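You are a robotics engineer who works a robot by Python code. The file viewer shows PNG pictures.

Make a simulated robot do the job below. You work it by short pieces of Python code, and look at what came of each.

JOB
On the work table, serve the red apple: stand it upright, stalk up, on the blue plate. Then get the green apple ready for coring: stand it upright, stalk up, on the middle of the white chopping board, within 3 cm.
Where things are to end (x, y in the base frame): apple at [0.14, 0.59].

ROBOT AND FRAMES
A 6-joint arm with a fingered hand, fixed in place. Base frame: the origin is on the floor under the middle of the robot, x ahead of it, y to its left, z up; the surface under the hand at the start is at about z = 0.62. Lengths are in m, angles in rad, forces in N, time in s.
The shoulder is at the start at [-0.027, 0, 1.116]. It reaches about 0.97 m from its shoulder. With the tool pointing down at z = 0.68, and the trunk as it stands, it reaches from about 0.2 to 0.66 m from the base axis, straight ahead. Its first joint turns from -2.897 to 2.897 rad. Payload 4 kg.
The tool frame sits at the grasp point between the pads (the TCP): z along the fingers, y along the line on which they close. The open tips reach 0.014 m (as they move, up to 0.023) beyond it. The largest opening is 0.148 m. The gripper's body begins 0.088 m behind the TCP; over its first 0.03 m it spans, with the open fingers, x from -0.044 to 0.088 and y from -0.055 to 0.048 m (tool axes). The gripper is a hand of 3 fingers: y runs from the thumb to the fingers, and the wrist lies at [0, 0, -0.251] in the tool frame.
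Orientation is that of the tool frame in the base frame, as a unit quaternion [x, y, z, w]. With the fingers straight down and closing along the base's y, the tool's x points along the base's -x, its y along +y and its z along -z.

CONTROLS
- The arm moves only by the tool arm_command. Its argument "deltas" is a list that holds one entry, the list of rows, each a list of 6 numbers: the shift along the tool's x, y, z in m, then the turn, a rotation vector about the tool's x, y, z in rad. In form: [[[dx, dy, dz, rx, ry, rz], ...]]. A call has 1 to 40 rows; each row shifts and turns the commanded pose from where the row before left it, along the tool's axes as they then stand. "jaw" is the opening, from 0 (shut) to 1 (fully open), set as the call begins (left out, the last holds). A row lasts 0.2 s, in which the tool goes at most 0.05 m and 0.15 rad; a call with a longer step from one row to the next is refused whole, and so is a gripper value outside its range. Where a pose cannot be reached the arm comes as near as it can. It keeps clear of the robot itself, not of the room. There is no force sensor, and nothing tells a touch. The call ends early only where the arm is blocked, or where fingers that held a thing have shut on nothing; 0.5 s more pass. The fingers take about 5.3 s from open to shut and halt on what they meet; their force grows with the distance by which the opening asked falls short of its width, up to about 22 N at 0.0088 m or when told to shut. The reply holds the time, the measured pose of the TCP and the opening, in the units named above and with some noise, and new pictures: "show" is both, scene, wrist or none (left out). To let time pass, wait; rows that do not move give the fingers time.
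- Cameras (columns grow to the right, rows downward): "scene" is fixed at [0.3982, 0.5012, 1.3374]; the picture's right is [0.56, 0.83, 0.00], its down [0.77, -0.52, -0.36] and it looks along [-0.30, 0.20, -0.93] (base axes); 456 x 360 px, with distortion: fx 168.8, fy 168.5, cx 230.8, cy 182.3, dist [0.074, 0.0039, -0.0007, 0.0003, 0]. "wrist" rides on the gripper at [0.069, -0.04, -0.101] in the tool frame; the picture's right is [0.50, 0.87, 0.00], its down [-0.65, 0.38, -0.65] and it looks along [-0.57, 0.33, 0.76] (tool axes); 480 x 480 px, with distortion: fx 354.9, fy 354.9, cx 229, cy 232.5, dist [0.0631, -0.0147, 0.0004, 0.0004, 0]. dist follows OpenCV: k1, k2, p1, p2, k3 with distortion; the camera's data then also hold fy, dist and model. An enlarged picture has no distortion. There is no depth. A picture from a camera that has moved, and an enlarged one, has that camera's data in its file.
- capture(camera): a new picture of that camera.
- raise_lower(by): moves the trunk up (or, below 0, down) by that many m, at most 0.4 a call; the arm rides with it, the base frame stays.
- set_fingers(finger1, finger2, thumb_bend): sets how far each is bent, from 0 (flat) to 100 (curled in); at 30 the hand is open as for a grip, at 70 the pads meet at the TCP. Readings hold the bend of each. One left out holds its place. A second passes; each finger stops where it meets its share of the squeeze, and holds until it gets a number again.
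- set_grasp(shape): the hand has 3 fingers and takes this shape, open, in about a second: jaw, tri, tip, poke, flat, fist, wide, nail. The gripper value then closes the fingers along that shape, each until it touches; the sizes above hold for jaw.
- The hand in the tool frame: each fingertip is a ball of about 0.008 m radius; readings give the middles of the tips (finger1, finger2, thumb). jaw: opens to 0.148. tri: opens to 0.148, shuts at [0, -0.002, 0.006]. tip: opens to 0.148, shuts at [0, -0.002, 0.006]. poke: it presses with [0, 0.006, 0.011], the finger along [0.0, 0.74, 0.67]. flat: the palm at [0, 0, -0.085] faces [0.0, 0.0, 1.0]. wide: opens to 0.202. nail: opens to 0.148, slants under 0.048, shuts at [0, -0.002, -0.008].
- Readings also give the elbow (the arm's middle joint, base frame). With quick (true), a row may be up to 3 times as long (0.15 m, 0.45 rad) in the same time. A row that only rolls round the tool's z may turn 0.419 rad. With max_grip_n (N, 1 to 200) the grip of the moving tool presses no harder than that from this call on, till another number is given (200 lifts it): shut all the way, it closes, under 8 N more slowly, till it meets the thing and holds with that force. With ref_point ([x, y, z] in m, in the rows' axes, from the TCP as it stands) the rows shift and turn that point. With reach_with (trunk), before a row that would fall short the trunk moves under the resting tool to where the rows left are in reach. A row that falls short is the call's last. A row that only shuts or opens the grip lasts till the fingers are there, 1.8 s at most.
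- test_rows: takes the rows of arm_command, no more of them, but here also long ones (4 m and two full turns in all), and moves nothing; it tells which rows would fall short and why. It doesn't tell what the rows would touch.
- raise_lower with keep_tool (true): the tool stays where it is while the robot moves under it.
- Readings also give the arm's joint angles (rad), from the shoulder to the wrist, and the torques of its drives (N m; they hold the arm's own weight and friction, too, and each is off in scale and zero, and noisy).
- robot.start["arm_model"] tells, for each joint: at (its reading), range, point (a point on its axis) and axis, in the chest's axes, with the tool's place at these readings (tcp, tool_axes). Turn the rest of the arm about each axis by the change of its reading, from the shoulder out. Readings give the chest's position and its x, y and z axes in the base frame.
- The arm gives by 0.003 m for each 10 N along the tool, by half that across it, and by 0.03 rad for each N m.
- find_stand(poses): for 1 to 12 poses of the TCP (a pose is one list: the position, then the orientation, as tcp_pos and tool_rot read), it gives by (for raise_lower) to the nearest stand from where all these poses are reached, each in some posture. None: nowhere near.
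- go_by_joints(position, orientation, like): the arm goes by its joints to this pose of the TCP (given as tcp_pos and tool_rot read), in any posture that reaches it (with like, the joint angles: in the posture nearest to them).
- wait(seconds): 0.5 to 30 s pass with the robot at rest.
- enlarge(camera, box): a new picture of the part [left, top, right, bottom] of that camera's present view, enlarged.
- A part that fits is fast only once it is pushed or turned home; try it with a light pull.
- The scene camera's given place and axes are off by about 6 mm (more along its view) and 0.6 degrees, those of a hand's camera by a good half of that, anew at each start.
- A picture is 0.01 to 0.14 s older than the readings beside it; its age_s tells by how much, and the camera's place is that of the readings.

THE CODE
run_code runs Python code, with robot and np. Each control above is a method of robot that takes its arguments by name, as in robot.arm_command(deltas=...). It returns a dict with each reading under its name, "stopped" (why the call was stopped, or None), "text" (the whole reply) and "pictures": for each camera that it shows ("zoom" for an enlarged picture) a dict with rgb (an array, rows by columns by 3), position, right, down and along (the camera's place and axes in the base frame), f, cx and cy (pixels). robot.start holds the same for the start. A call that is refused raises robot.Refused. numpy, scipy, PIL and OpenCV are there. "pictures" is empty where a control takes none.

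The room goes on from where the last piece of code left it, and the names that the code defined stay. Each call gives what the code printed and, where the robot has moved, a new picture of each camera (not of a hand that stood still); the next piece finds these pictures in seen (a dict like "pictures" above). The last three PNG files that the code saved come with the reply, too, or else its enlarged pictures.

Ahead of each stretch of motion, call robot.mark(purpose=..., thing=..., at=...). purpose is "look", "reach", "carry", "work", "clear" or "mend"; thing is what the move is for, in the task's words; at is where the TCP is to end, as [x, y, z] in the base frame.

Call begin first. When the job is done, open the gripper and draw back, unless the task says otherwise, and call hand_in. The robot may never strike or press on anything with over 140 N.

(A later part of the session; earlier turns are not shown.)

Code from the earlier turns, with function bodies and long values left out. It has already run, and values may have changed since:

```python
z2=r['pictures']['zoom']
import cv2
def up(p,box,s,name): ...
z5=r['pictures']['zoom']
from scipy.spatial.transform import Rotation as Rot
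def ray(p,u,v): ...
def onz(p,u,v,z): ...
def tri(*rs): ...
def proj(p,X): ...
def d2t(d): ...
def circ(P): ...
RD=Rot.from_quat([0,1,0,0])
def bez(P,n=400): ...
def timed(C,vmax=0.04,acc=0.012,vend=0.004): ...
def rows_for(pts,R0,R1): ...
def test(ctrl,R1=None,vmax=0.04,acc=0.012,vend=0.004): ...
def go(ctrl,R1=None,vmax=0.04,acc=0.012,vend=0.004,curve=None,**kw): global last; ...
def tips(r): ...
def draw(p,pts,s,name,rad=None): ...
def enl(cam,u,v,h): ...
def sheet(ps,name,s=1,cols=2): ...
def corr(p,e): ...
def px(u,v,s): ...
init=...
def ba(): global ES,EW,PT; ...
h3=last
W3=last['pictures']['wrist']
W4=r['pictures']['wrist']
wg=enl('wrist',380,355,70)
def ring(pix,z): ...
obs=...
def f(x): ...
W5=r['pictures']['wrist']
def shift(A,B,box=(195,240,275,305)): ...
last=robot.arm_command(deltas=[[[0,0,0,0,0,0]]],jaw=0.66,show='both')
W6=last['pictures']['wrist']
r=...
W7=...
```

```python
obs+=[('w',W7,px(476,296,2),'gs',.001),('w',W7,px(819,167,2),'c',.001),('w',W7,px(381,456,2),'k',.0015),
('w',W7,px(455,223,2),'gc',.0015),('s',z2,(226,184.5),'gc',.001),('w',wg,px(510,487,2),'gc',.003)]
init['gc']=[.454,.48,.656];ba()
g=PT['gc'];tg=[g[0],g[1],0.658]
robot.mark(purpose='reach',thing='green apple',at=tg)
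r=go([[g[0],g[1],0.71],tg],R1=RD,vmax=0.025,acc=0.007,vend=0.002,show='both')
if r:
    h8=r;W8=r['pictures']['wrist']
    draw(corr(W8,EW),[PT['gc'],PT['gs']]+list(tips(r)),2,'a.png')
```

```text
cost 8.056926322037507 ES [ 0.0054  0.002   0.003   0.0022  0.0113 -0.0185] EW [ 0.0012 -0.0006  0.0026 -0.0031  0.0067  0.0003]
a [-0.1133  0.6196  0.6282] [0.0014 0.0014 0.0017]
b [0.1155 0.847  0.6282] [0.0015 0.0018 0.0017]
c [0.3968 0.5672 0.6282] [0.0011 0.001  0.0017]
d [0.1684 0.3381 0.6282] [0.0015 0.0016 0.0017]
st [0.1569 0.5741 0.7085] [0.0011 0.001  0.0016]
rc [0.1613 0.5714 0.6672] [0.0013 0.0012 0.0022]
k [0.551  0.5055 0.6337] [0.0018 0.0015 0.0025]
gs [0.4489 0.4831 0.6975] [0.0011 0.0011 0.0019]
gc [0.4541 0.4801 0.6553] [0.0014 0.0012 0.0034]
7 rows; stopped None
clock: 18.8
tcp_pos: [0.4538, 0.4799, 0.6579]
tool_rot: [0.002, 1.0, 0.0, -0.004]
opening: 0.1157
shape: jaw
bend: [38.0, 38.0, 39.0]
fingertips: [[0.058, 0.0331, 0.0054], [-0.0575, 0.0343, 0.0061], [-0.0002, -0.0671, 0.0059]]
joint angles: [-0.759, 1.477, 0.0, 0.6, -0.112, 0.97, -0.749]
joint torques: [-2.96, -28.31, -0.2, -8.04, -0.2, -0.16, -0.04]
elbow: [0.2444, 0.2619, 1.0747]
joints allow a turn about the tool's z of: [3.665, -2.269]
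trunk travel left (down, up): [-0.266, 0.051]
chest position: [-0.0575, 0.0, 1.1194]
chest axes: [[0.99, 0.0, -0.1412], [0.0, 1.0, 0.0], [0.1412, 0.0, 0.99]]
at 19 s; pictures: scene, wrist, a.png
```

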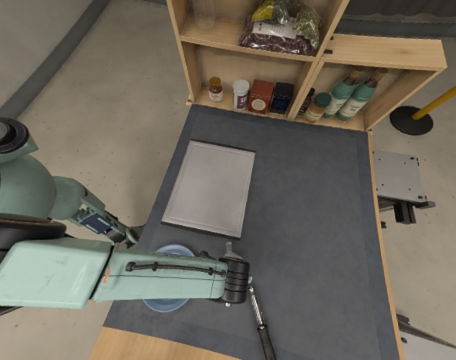

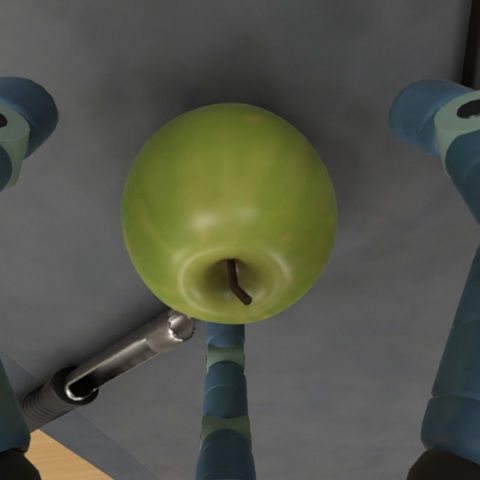

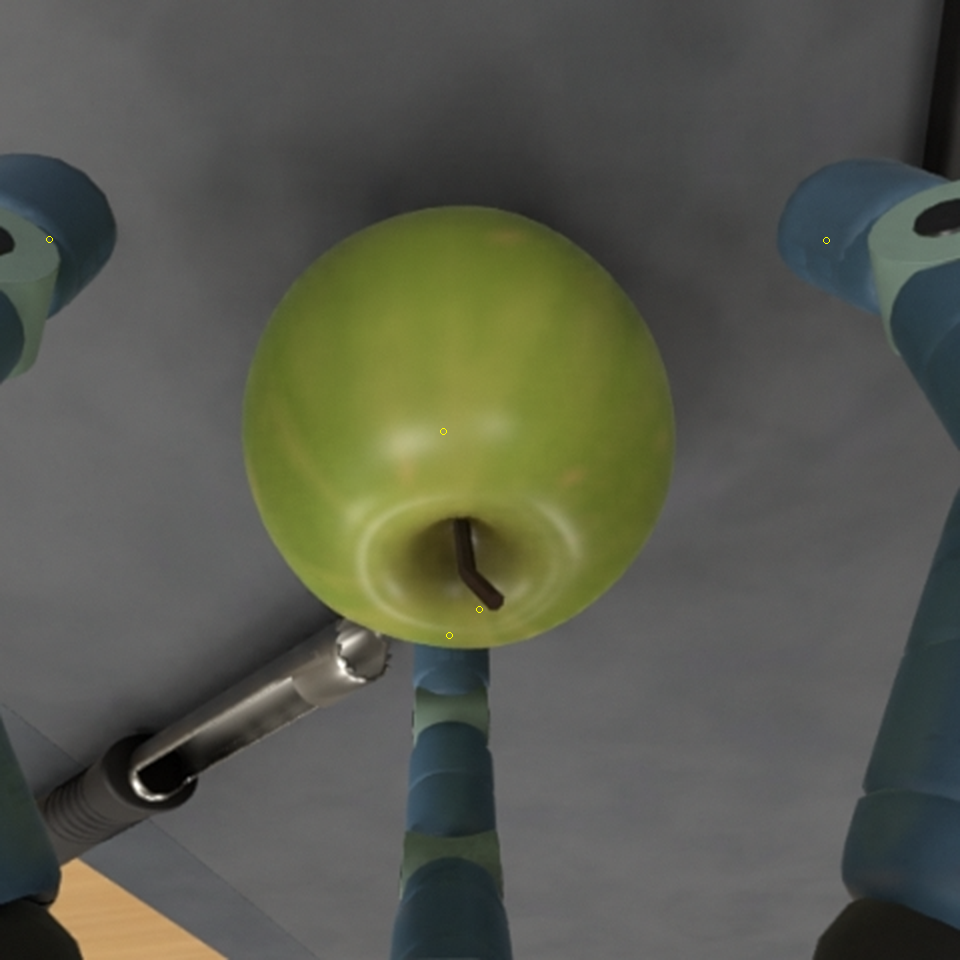

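```python
last=robot.arm_command(deltas=[[[0,0,0,0,0,0]]],jaw=0,max_grip_n=10,show='both');print(last['text']);h9=last;W9=last['pictures']['wrist'];print(shift(W8,W9))
Z5=corr(z5,ES)
for z in (.61,.615,.62):
    A=onz(Z5,*px(129,831,2.5),z);B=onz(Z5,*px(392,899,2.5),z);n=np.cross(B-A,[0,0,1]);n/=np.linalg.norm(n)
    print(z,np.array([(onz(corr(p,EW),*uv,z)-A)@n for p,uv in ((W4,px(46,624,2.5)),(W4,px(445,1068,2.5)),(W7,px(0,553,2)),(W7,px(344,896,2)),(W8,px(79,858,2)),(W8,px(228,959,2)))]))
```

```text
clock: 21.5
tcp_pos: [0.4538, 0.4799, 0.6576]
tool_rot: [0.002, 1.0, 0.0, -0.004]
opening: 0.07
shape: jaw
bend: [53.0, 54.0, 49.0]
fingertips: [[0.0361, 0.0172, 0.0052], [-0.0344, 0.0177, 0.0048], [0.0003, -0.0456, 0.0058]]
joint angles: [-0.759, 1.477, 0.0, 0.6, -0.112, 0.969, -0.749]
joint torques: [-3.26, -28.92, -0.22, -8.56, -0.16, -0.17, -0.08]
elbow: [0.2444, 0.2619, 1.0747]
joints allow a turn about the tool's z of: [3.665, -2.269]
trunk travel left (down, up): [-0.266, 0.051]
chest position: [-0.0574, 0.0001, 1.1194]
chest axes: [[0.99, 0.0, -0.1412], [0.0, 1.0, -0.0001], [0.1412, 0.0001, 0.99]]
[-19.5097  -6.0872]
0.61 [0.0032 0.0027 0.006  0.0037 0.0093 0.0106]
0.615 [ 0.0002 -0.0002  0.0022 -0.0001  0.0021  0.0032]
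0.62 [-0.0027 -0.0032 -0.0017 -0.0039 -0.0052 -0.0041]
at 22 s; pictures: scene, wrist
```

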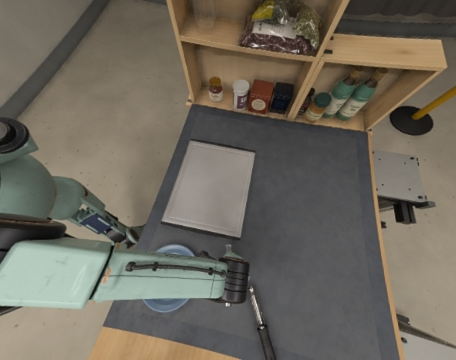

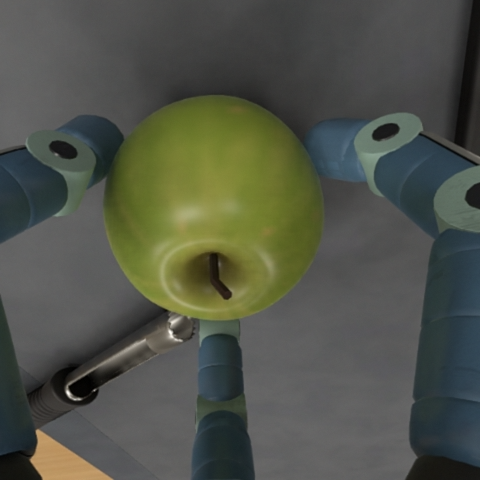

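```python
robot.mark(purpose='carry',thing='green apple',at=[0.142,0.596,0.670])
r=go([[0.454,0.480,0.765],[0.142,0.596,0.77],[0.142,0.596,0.698]],R1=None,vmax=0.04,acc=0.008,vend=0.003,show='both')
if r:
    h10=r;W10=r['pictures']['wrist'];print(shift(W9,W10,(175,235,260,305)))
    s10=enl('scene',168,278,40);draw(s10,[],2,'b.png')
```

```text
14 rows; stopped None
clock: 24.7
tcp_pos: [0.1404, 0.5948, 0.6961]
tool_rot: [0.002, 1.0, 0.0, -0.004]
opening: 0.0702
shape: jaw
bend: [53.0, 54.0, 49.0]
fingertips: [[0.0353, 0.0183, 0.0043], [-0.0344, 0.0177, 0.0048], [0.0001, -0.046, 0.0059]]
joint angles: [-1.26, 1.232, 0.0, 1.178, -0.201, 0.702, -0.155]
joint torques: [-3.52, -27.98, -0.59, -6.73, -0.08, -0.15, -0.17]
elbow: [0.0957, 0.3455, 1.1876]
joints allow a turn about the tool's z of: [3.142, -2.793]
trunk travel left (down, up): [-0.266, 0.051]
chest position: [-0.0574, 0.0, 1.1194]
chest axes: [[0.99, 0.0, -0.1412], [0.0, 1.0, 0.0], [0.1412, 0.0, 0.99]]
[-0.5675 -0.0702]
at 25 s; pictures: scene, wrist, b.png
```

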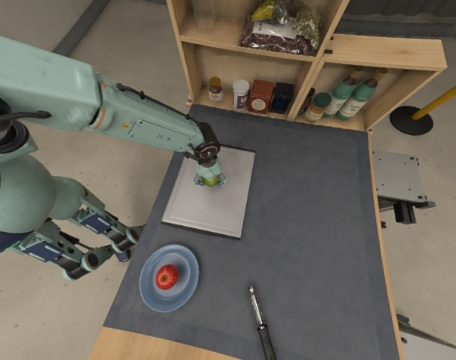

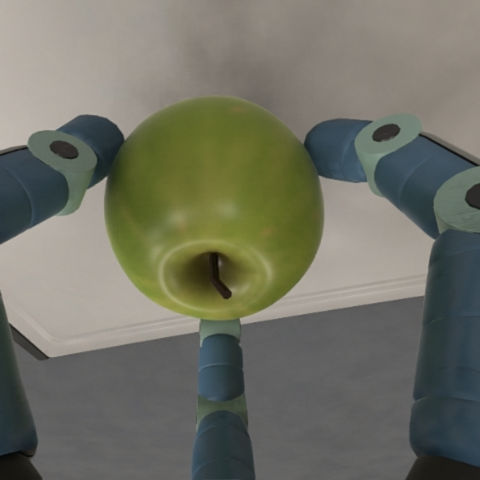

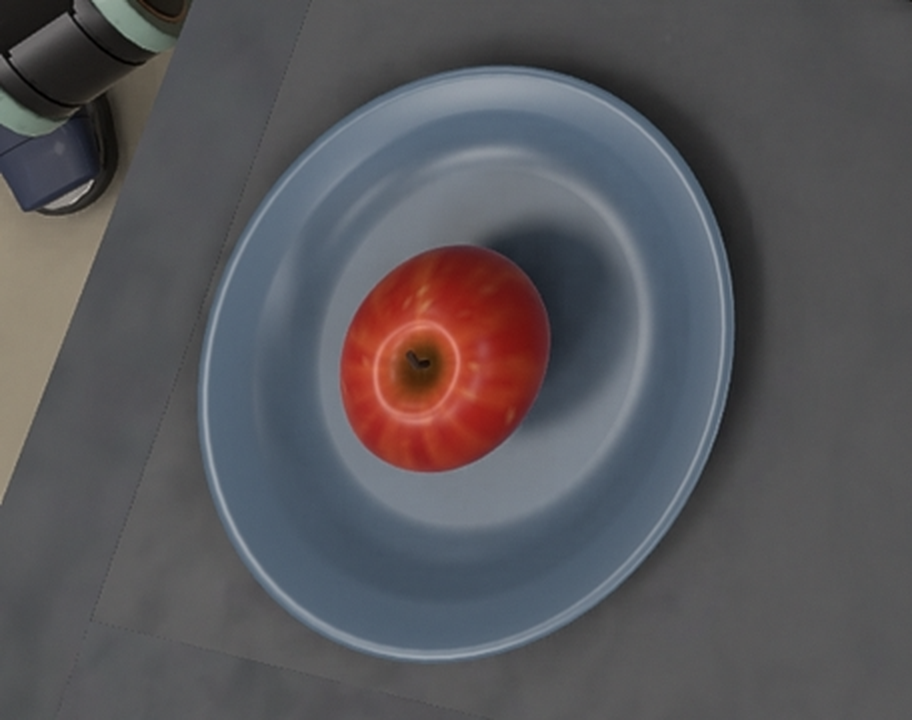

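```python
robot.mark(purpose='carry',thing='green apple',at=[0.142,0.596,0.6695])
r=go([[0.142,0.596,0.6695]],vmax=0.010,acc=0.003,vend=0.001,show='both')
h11=r;W11=r['pictures']['wrist'];print(shift(W10,W11,(175,235,260,305)))
```

```text
5 rows; stopped None
clock: 26.1
tcp_pos: [0.1427, 0.5957, 0.6696]
tool_rot: [0.002, 1.0, 0.0, -0.004]
opening: 0.0702
shape: jaw
bend: [53.0, 54.0, 49.0]
fingertips: [[0.0353, 0.0183, 0.0043], [-0.0344, 0.0177, 0.0048], [0.0001, -0.046, 0.0059]]
joint angles: [-1.251, 1.297, 0.0, 1.124, -0.202, 0.689, -0.162]
joint torques: [-3.89, -27.74, -0.33, -6.94, -0.1, -0.02, -0.1]
elbow: [0.0959, 0.3504, 1.164]
joints allow a turn about the tool's z of: [3.142, -2.793]
trunk travel left (down, up): [-0.266, 0.051]
chest position: [-0.0575, 0.0001, 1.1194]
chest axes: [[0.99, 0.0, -0.1412], [0.0, 1.0, -0.0001], [0.1412, 0.0001, 0.99]]
[-0.0005 -0.0659]
at 26 s; pictures: scene, wrist
```

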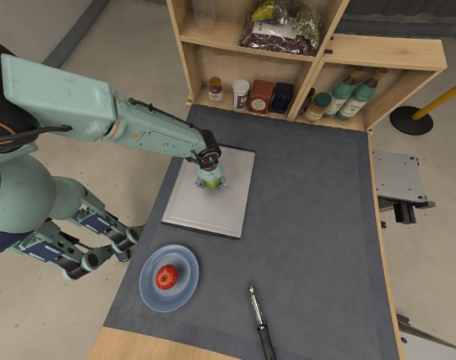

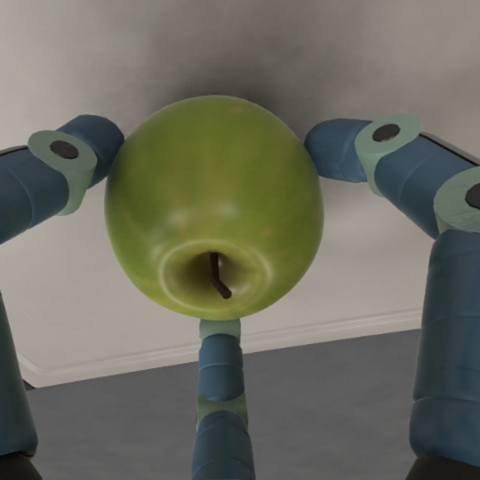

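```python
robot.mark(purpose='carry',thing='green apple',at=[0.142,0.596,0.667])
last=robot.arm_command(deltas=[[[0,0,0.0015,0,0,0],[0,0,0.001,0,0,0]]],show='both');print(last['text']);W12=last['pictures']['wrist'];print(shift(W10,W12,(175,235,260,305)))
```

```text
clock: 26.7
tcp_pos: [0.1434, 0.5963, 0.6671]
tool_rot: [0.002, 1.0, 0.0, -0.004]
opening: 0.0702
shape: jaw
bend: [53.0, 54.0, 49.0]
fingertips: [[0.0353, 0.0183, 0.0043], [-0.0344, 0.0177, 0.0048], [0.0001, -0.046, 0.0059]]
joint angles: [-1.25, 1.302, 0.0, 1.115, -0.202, 0.689, -0.164]
joint torques: [-4.24, -27.48, 0.04, -6.65, -0.17, -0.11, -0.15]
elbow: [0.1006, 0.3518, 1.1621]
joints allow a turn about the tool's z of: [3.142, -2.793]
trunk travel left (down, up): [-0.266, 0.051]
chest position: [-0.0575, 0.0001, 1.1194]
chest axes: [[0.99, 0.0, -0.1412], [0.0, 1.0, 0.0], [0.1412, 0.0, 0.99]]
[0.3598 0.4042]
at 27 s; pictures: scene, wrist
```

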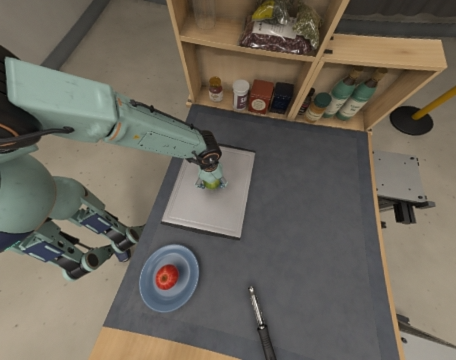

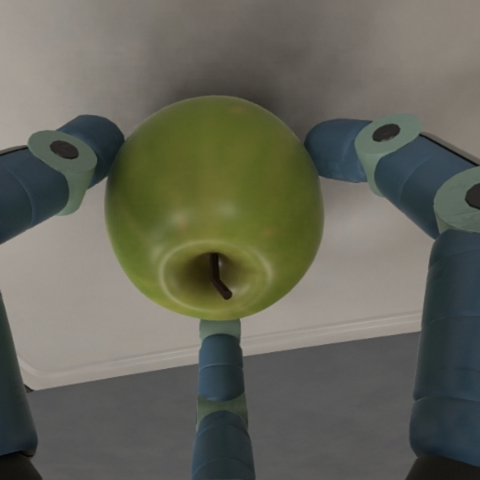

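```python
for i in range(3):
    W=robot.capture(camera='wrist')['pictures']['wrist'];print(shift(W10,W,(175,235,260,305)),shift(W9,W,(175,235,260,305)),W['position'])
s12=enl('scene',210,182,28);draw(s12,[],2,'a.png')
```

```text
[0.3531 0.3874] [-0.2007  0.3649] [0.0763 0.5562 0.7671]
[0.3682 0.4081] [-0.1758  0.3641] [0.0763 0.5562 0.7671]
[0.3655 0.4027] [-0.202   0.3661] [0.0763 0.5562 0.7671]
at 27 s; pictures: a.png
```

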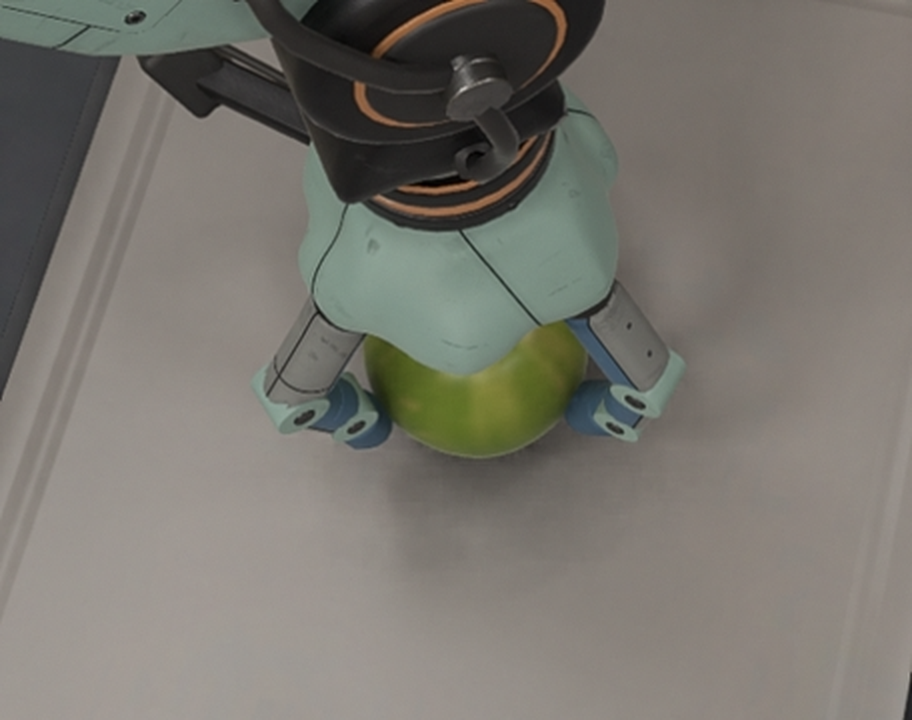

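```python
robot.mark(purpose='clear',thing='green apple',at=[0.143,0.596,0.80])
last=robot.arm_command(deltas=[[[0,0,0,0,0,0]]],jaw=0.74,show='both');print(last['text']);W13=last['pictures']['wrist'];print(shift(W10,W13,(175,235,260,305)))
```

```text
clock: 28.1
tcp_pos: [0.1433, 0.5962, 0.6675]
tool_rot: [0.002, 1.0, 0.0, -0.004]
opening: 0.1086
shape: jaw
bend: [41.0, 40.0, 41.0]
fingertips: [[0.0538, 0.031, 0.0059], [-0.0549, 0.0309, 0.0061], [0.0, -0.0615, 0.0065]]
joint angles: [-1.25, 1.302, 0.0, 1.117, -0.202, 0.689, -0.164]
joint torques: [-3.85, -26.05, -0.34, -6.62, -0.14, -0.04, -0.08]
elbow: [0.1006, 0.3518, 1.1621]
joints allow a turn about the tool's z of: [3.142, -2.793]
trunk travel left (down, up): [-0.266, 0.051]
chest position: [-0.0575, 0.0, 1.1194]
chest axes: [[0.99, 0.0, -0.1412], [0.0, 1.0, 0.0], [0.1412, 0.0, 0.99]]
[5.0487 0.0776]
at 28 s; pictures: scene, wrist
```

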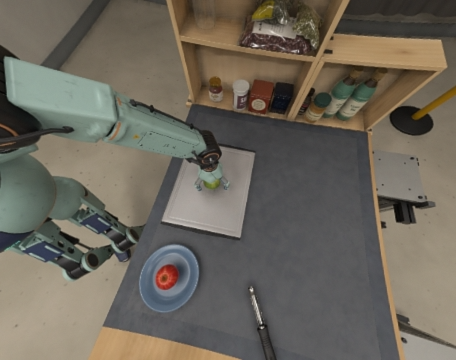

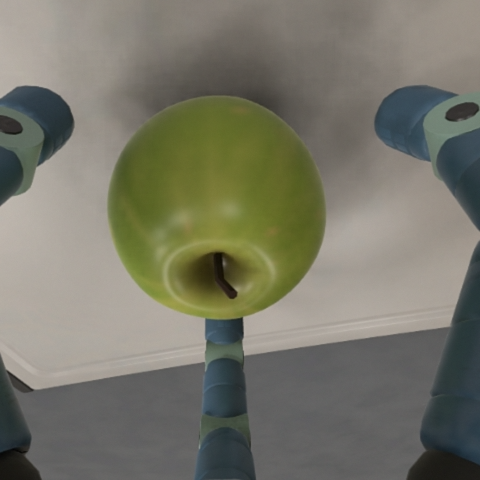

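```python
robot.mark(purpose='clear',thing='green apple',at=[0.143,0.596,0.83])
r=go([[0.143,0.596,0.83]],vmax=0.035,acc=0.009,jaw=1,show='both')
if r:
    f1=enl('scene',210,186,30);f2=enl('scene',168,278,40);f3=robot.enlarge(camera='scene',box=[110,120,320,340])['pictures']['zoom']
    sheet([f1,f2,z5,f3],'a.png',1.25)
    fw=enl('wrist',225,85,70);draw(corr(fw,EW),[np.array([0.14,0.59,0.667])],1.5,'b.png')
```

```text
8 rows; stopped None
clock: 30.2
tcp_pos: [0.1406, 0.5946, 0.8309]
tool_rot: [0.002, 1.0, 0.001, -0.004]
opening: 0.148
shape: jaw
bend: [30.0, 30.0, 30.0]
fingertips: [[0.0715, 0.04, 0.0064], [-0.0706, 0.0413, 0.0062], [0.0008, -0.0819, 0.0056]]
joint angles: [-1.288, 0.967, 0.0, 1.297, -0.173, 0.848, -0.168]
joint torques: [-3.76, -25.91, -0.4, -6.57, -0.15, 0.02, -0.13]
elbow: [0.0909, 0.3186, 1.2817]
joints allow a turn about the tool's z of: [3.142, -2.793]
trunk travel left (down, up): [-0.266, 0.051]
chest position: [-0.0575, 0.0, 1.1194]
chest axes: [[0.99, 0.0, -0.1412], [0.0, 1.0, 0.0], [0.1412, 0.0, 0.99]]
at 30 s; pictures: scene, wrist, a.png, b.png
```

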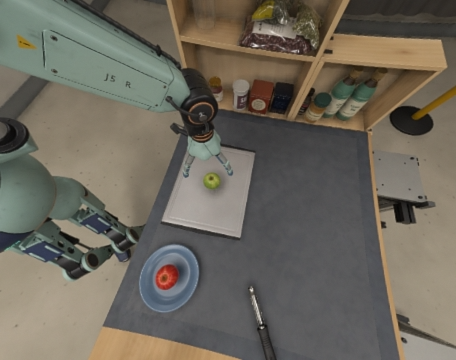

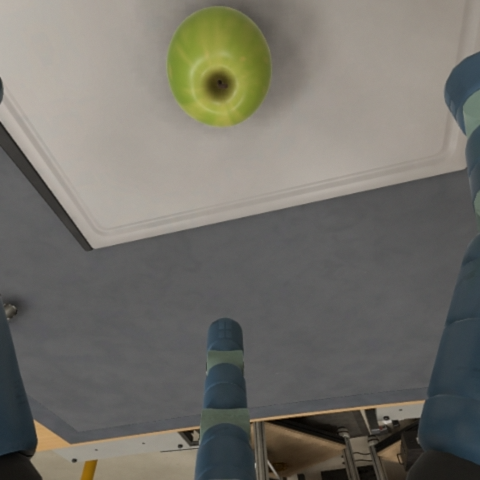

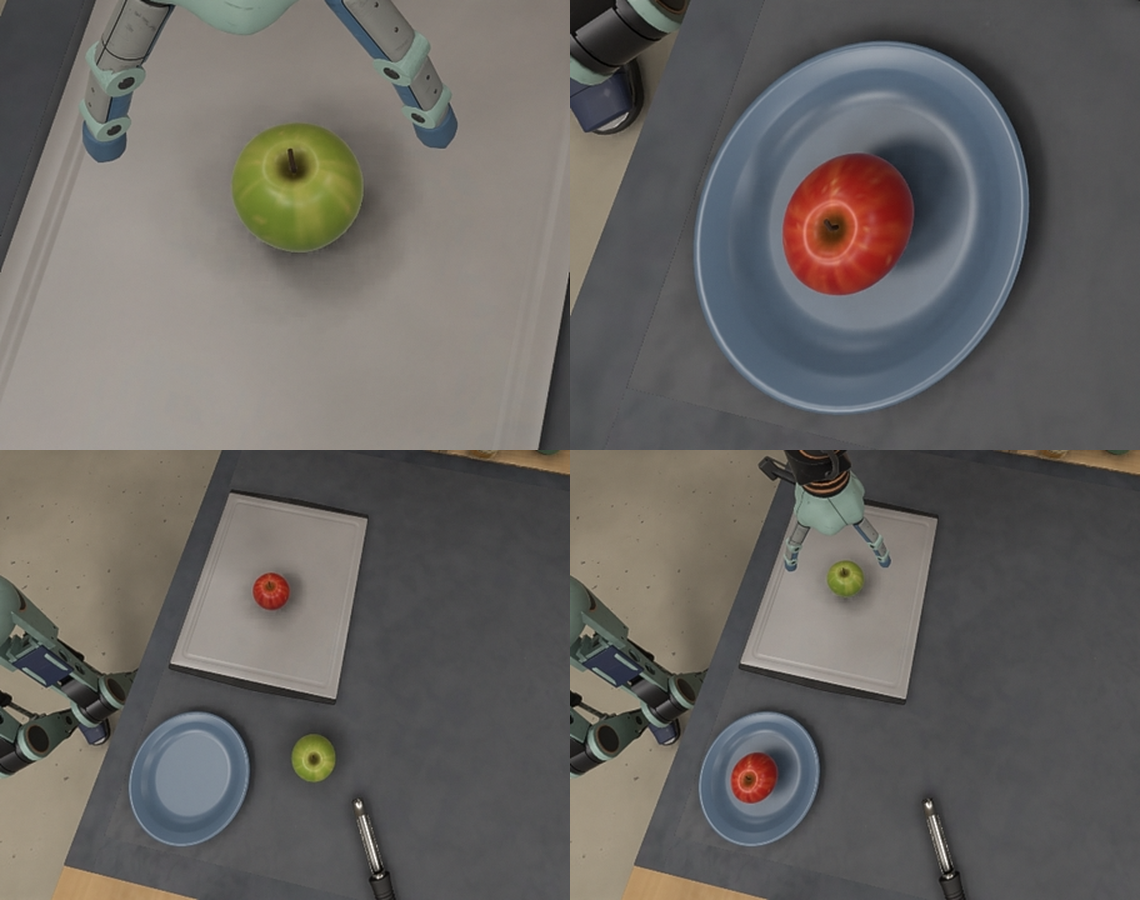

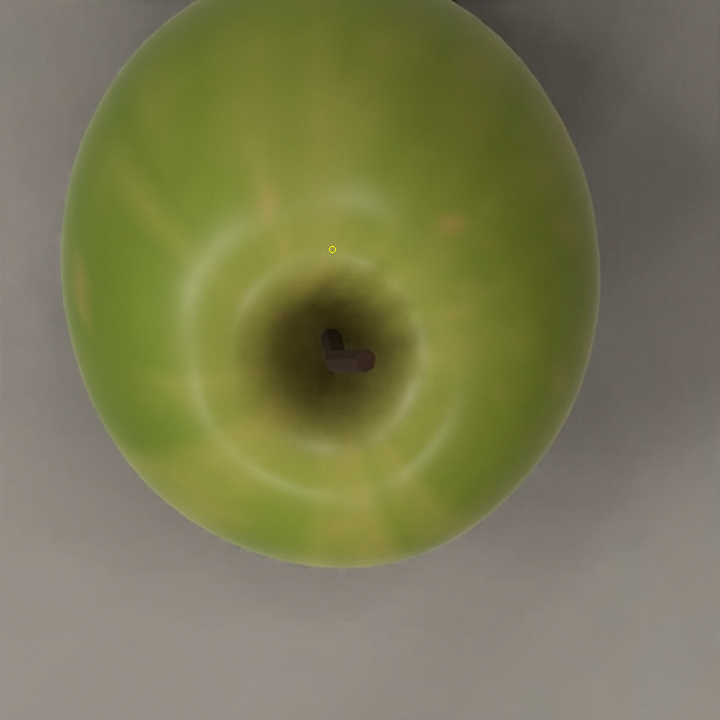

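```python
G=tri(ray(corr(f1,ES),*px(298,188,1.25)),ray(corr(last['pictures']['wrist'],EW),219.5,67))[0];print(G,np.mean([PT[k] for k in 'abcd'],0))
print('green top',onz(corr(f1,ES),*px(292,165,1.25),0.699))
print('red',onz(corr(f2,ES),*px(848-570,224,1.25),0.662),'top',onz(corr(f2,ES),*px(831-570,232,1.25),0.693))
```

```text
[0.1424 0.592  0.6645] [0.1418 0.593  0.6282]
green top [0.1425 0.5922 0.699 ]
red [0.3615 0.286  0.662 ] top [0.3617 0.2864 0.693 ]
at 30 s; pictures: none, as the robot has not moved
```

Request:
hand_in()

```text
Handed in.
```

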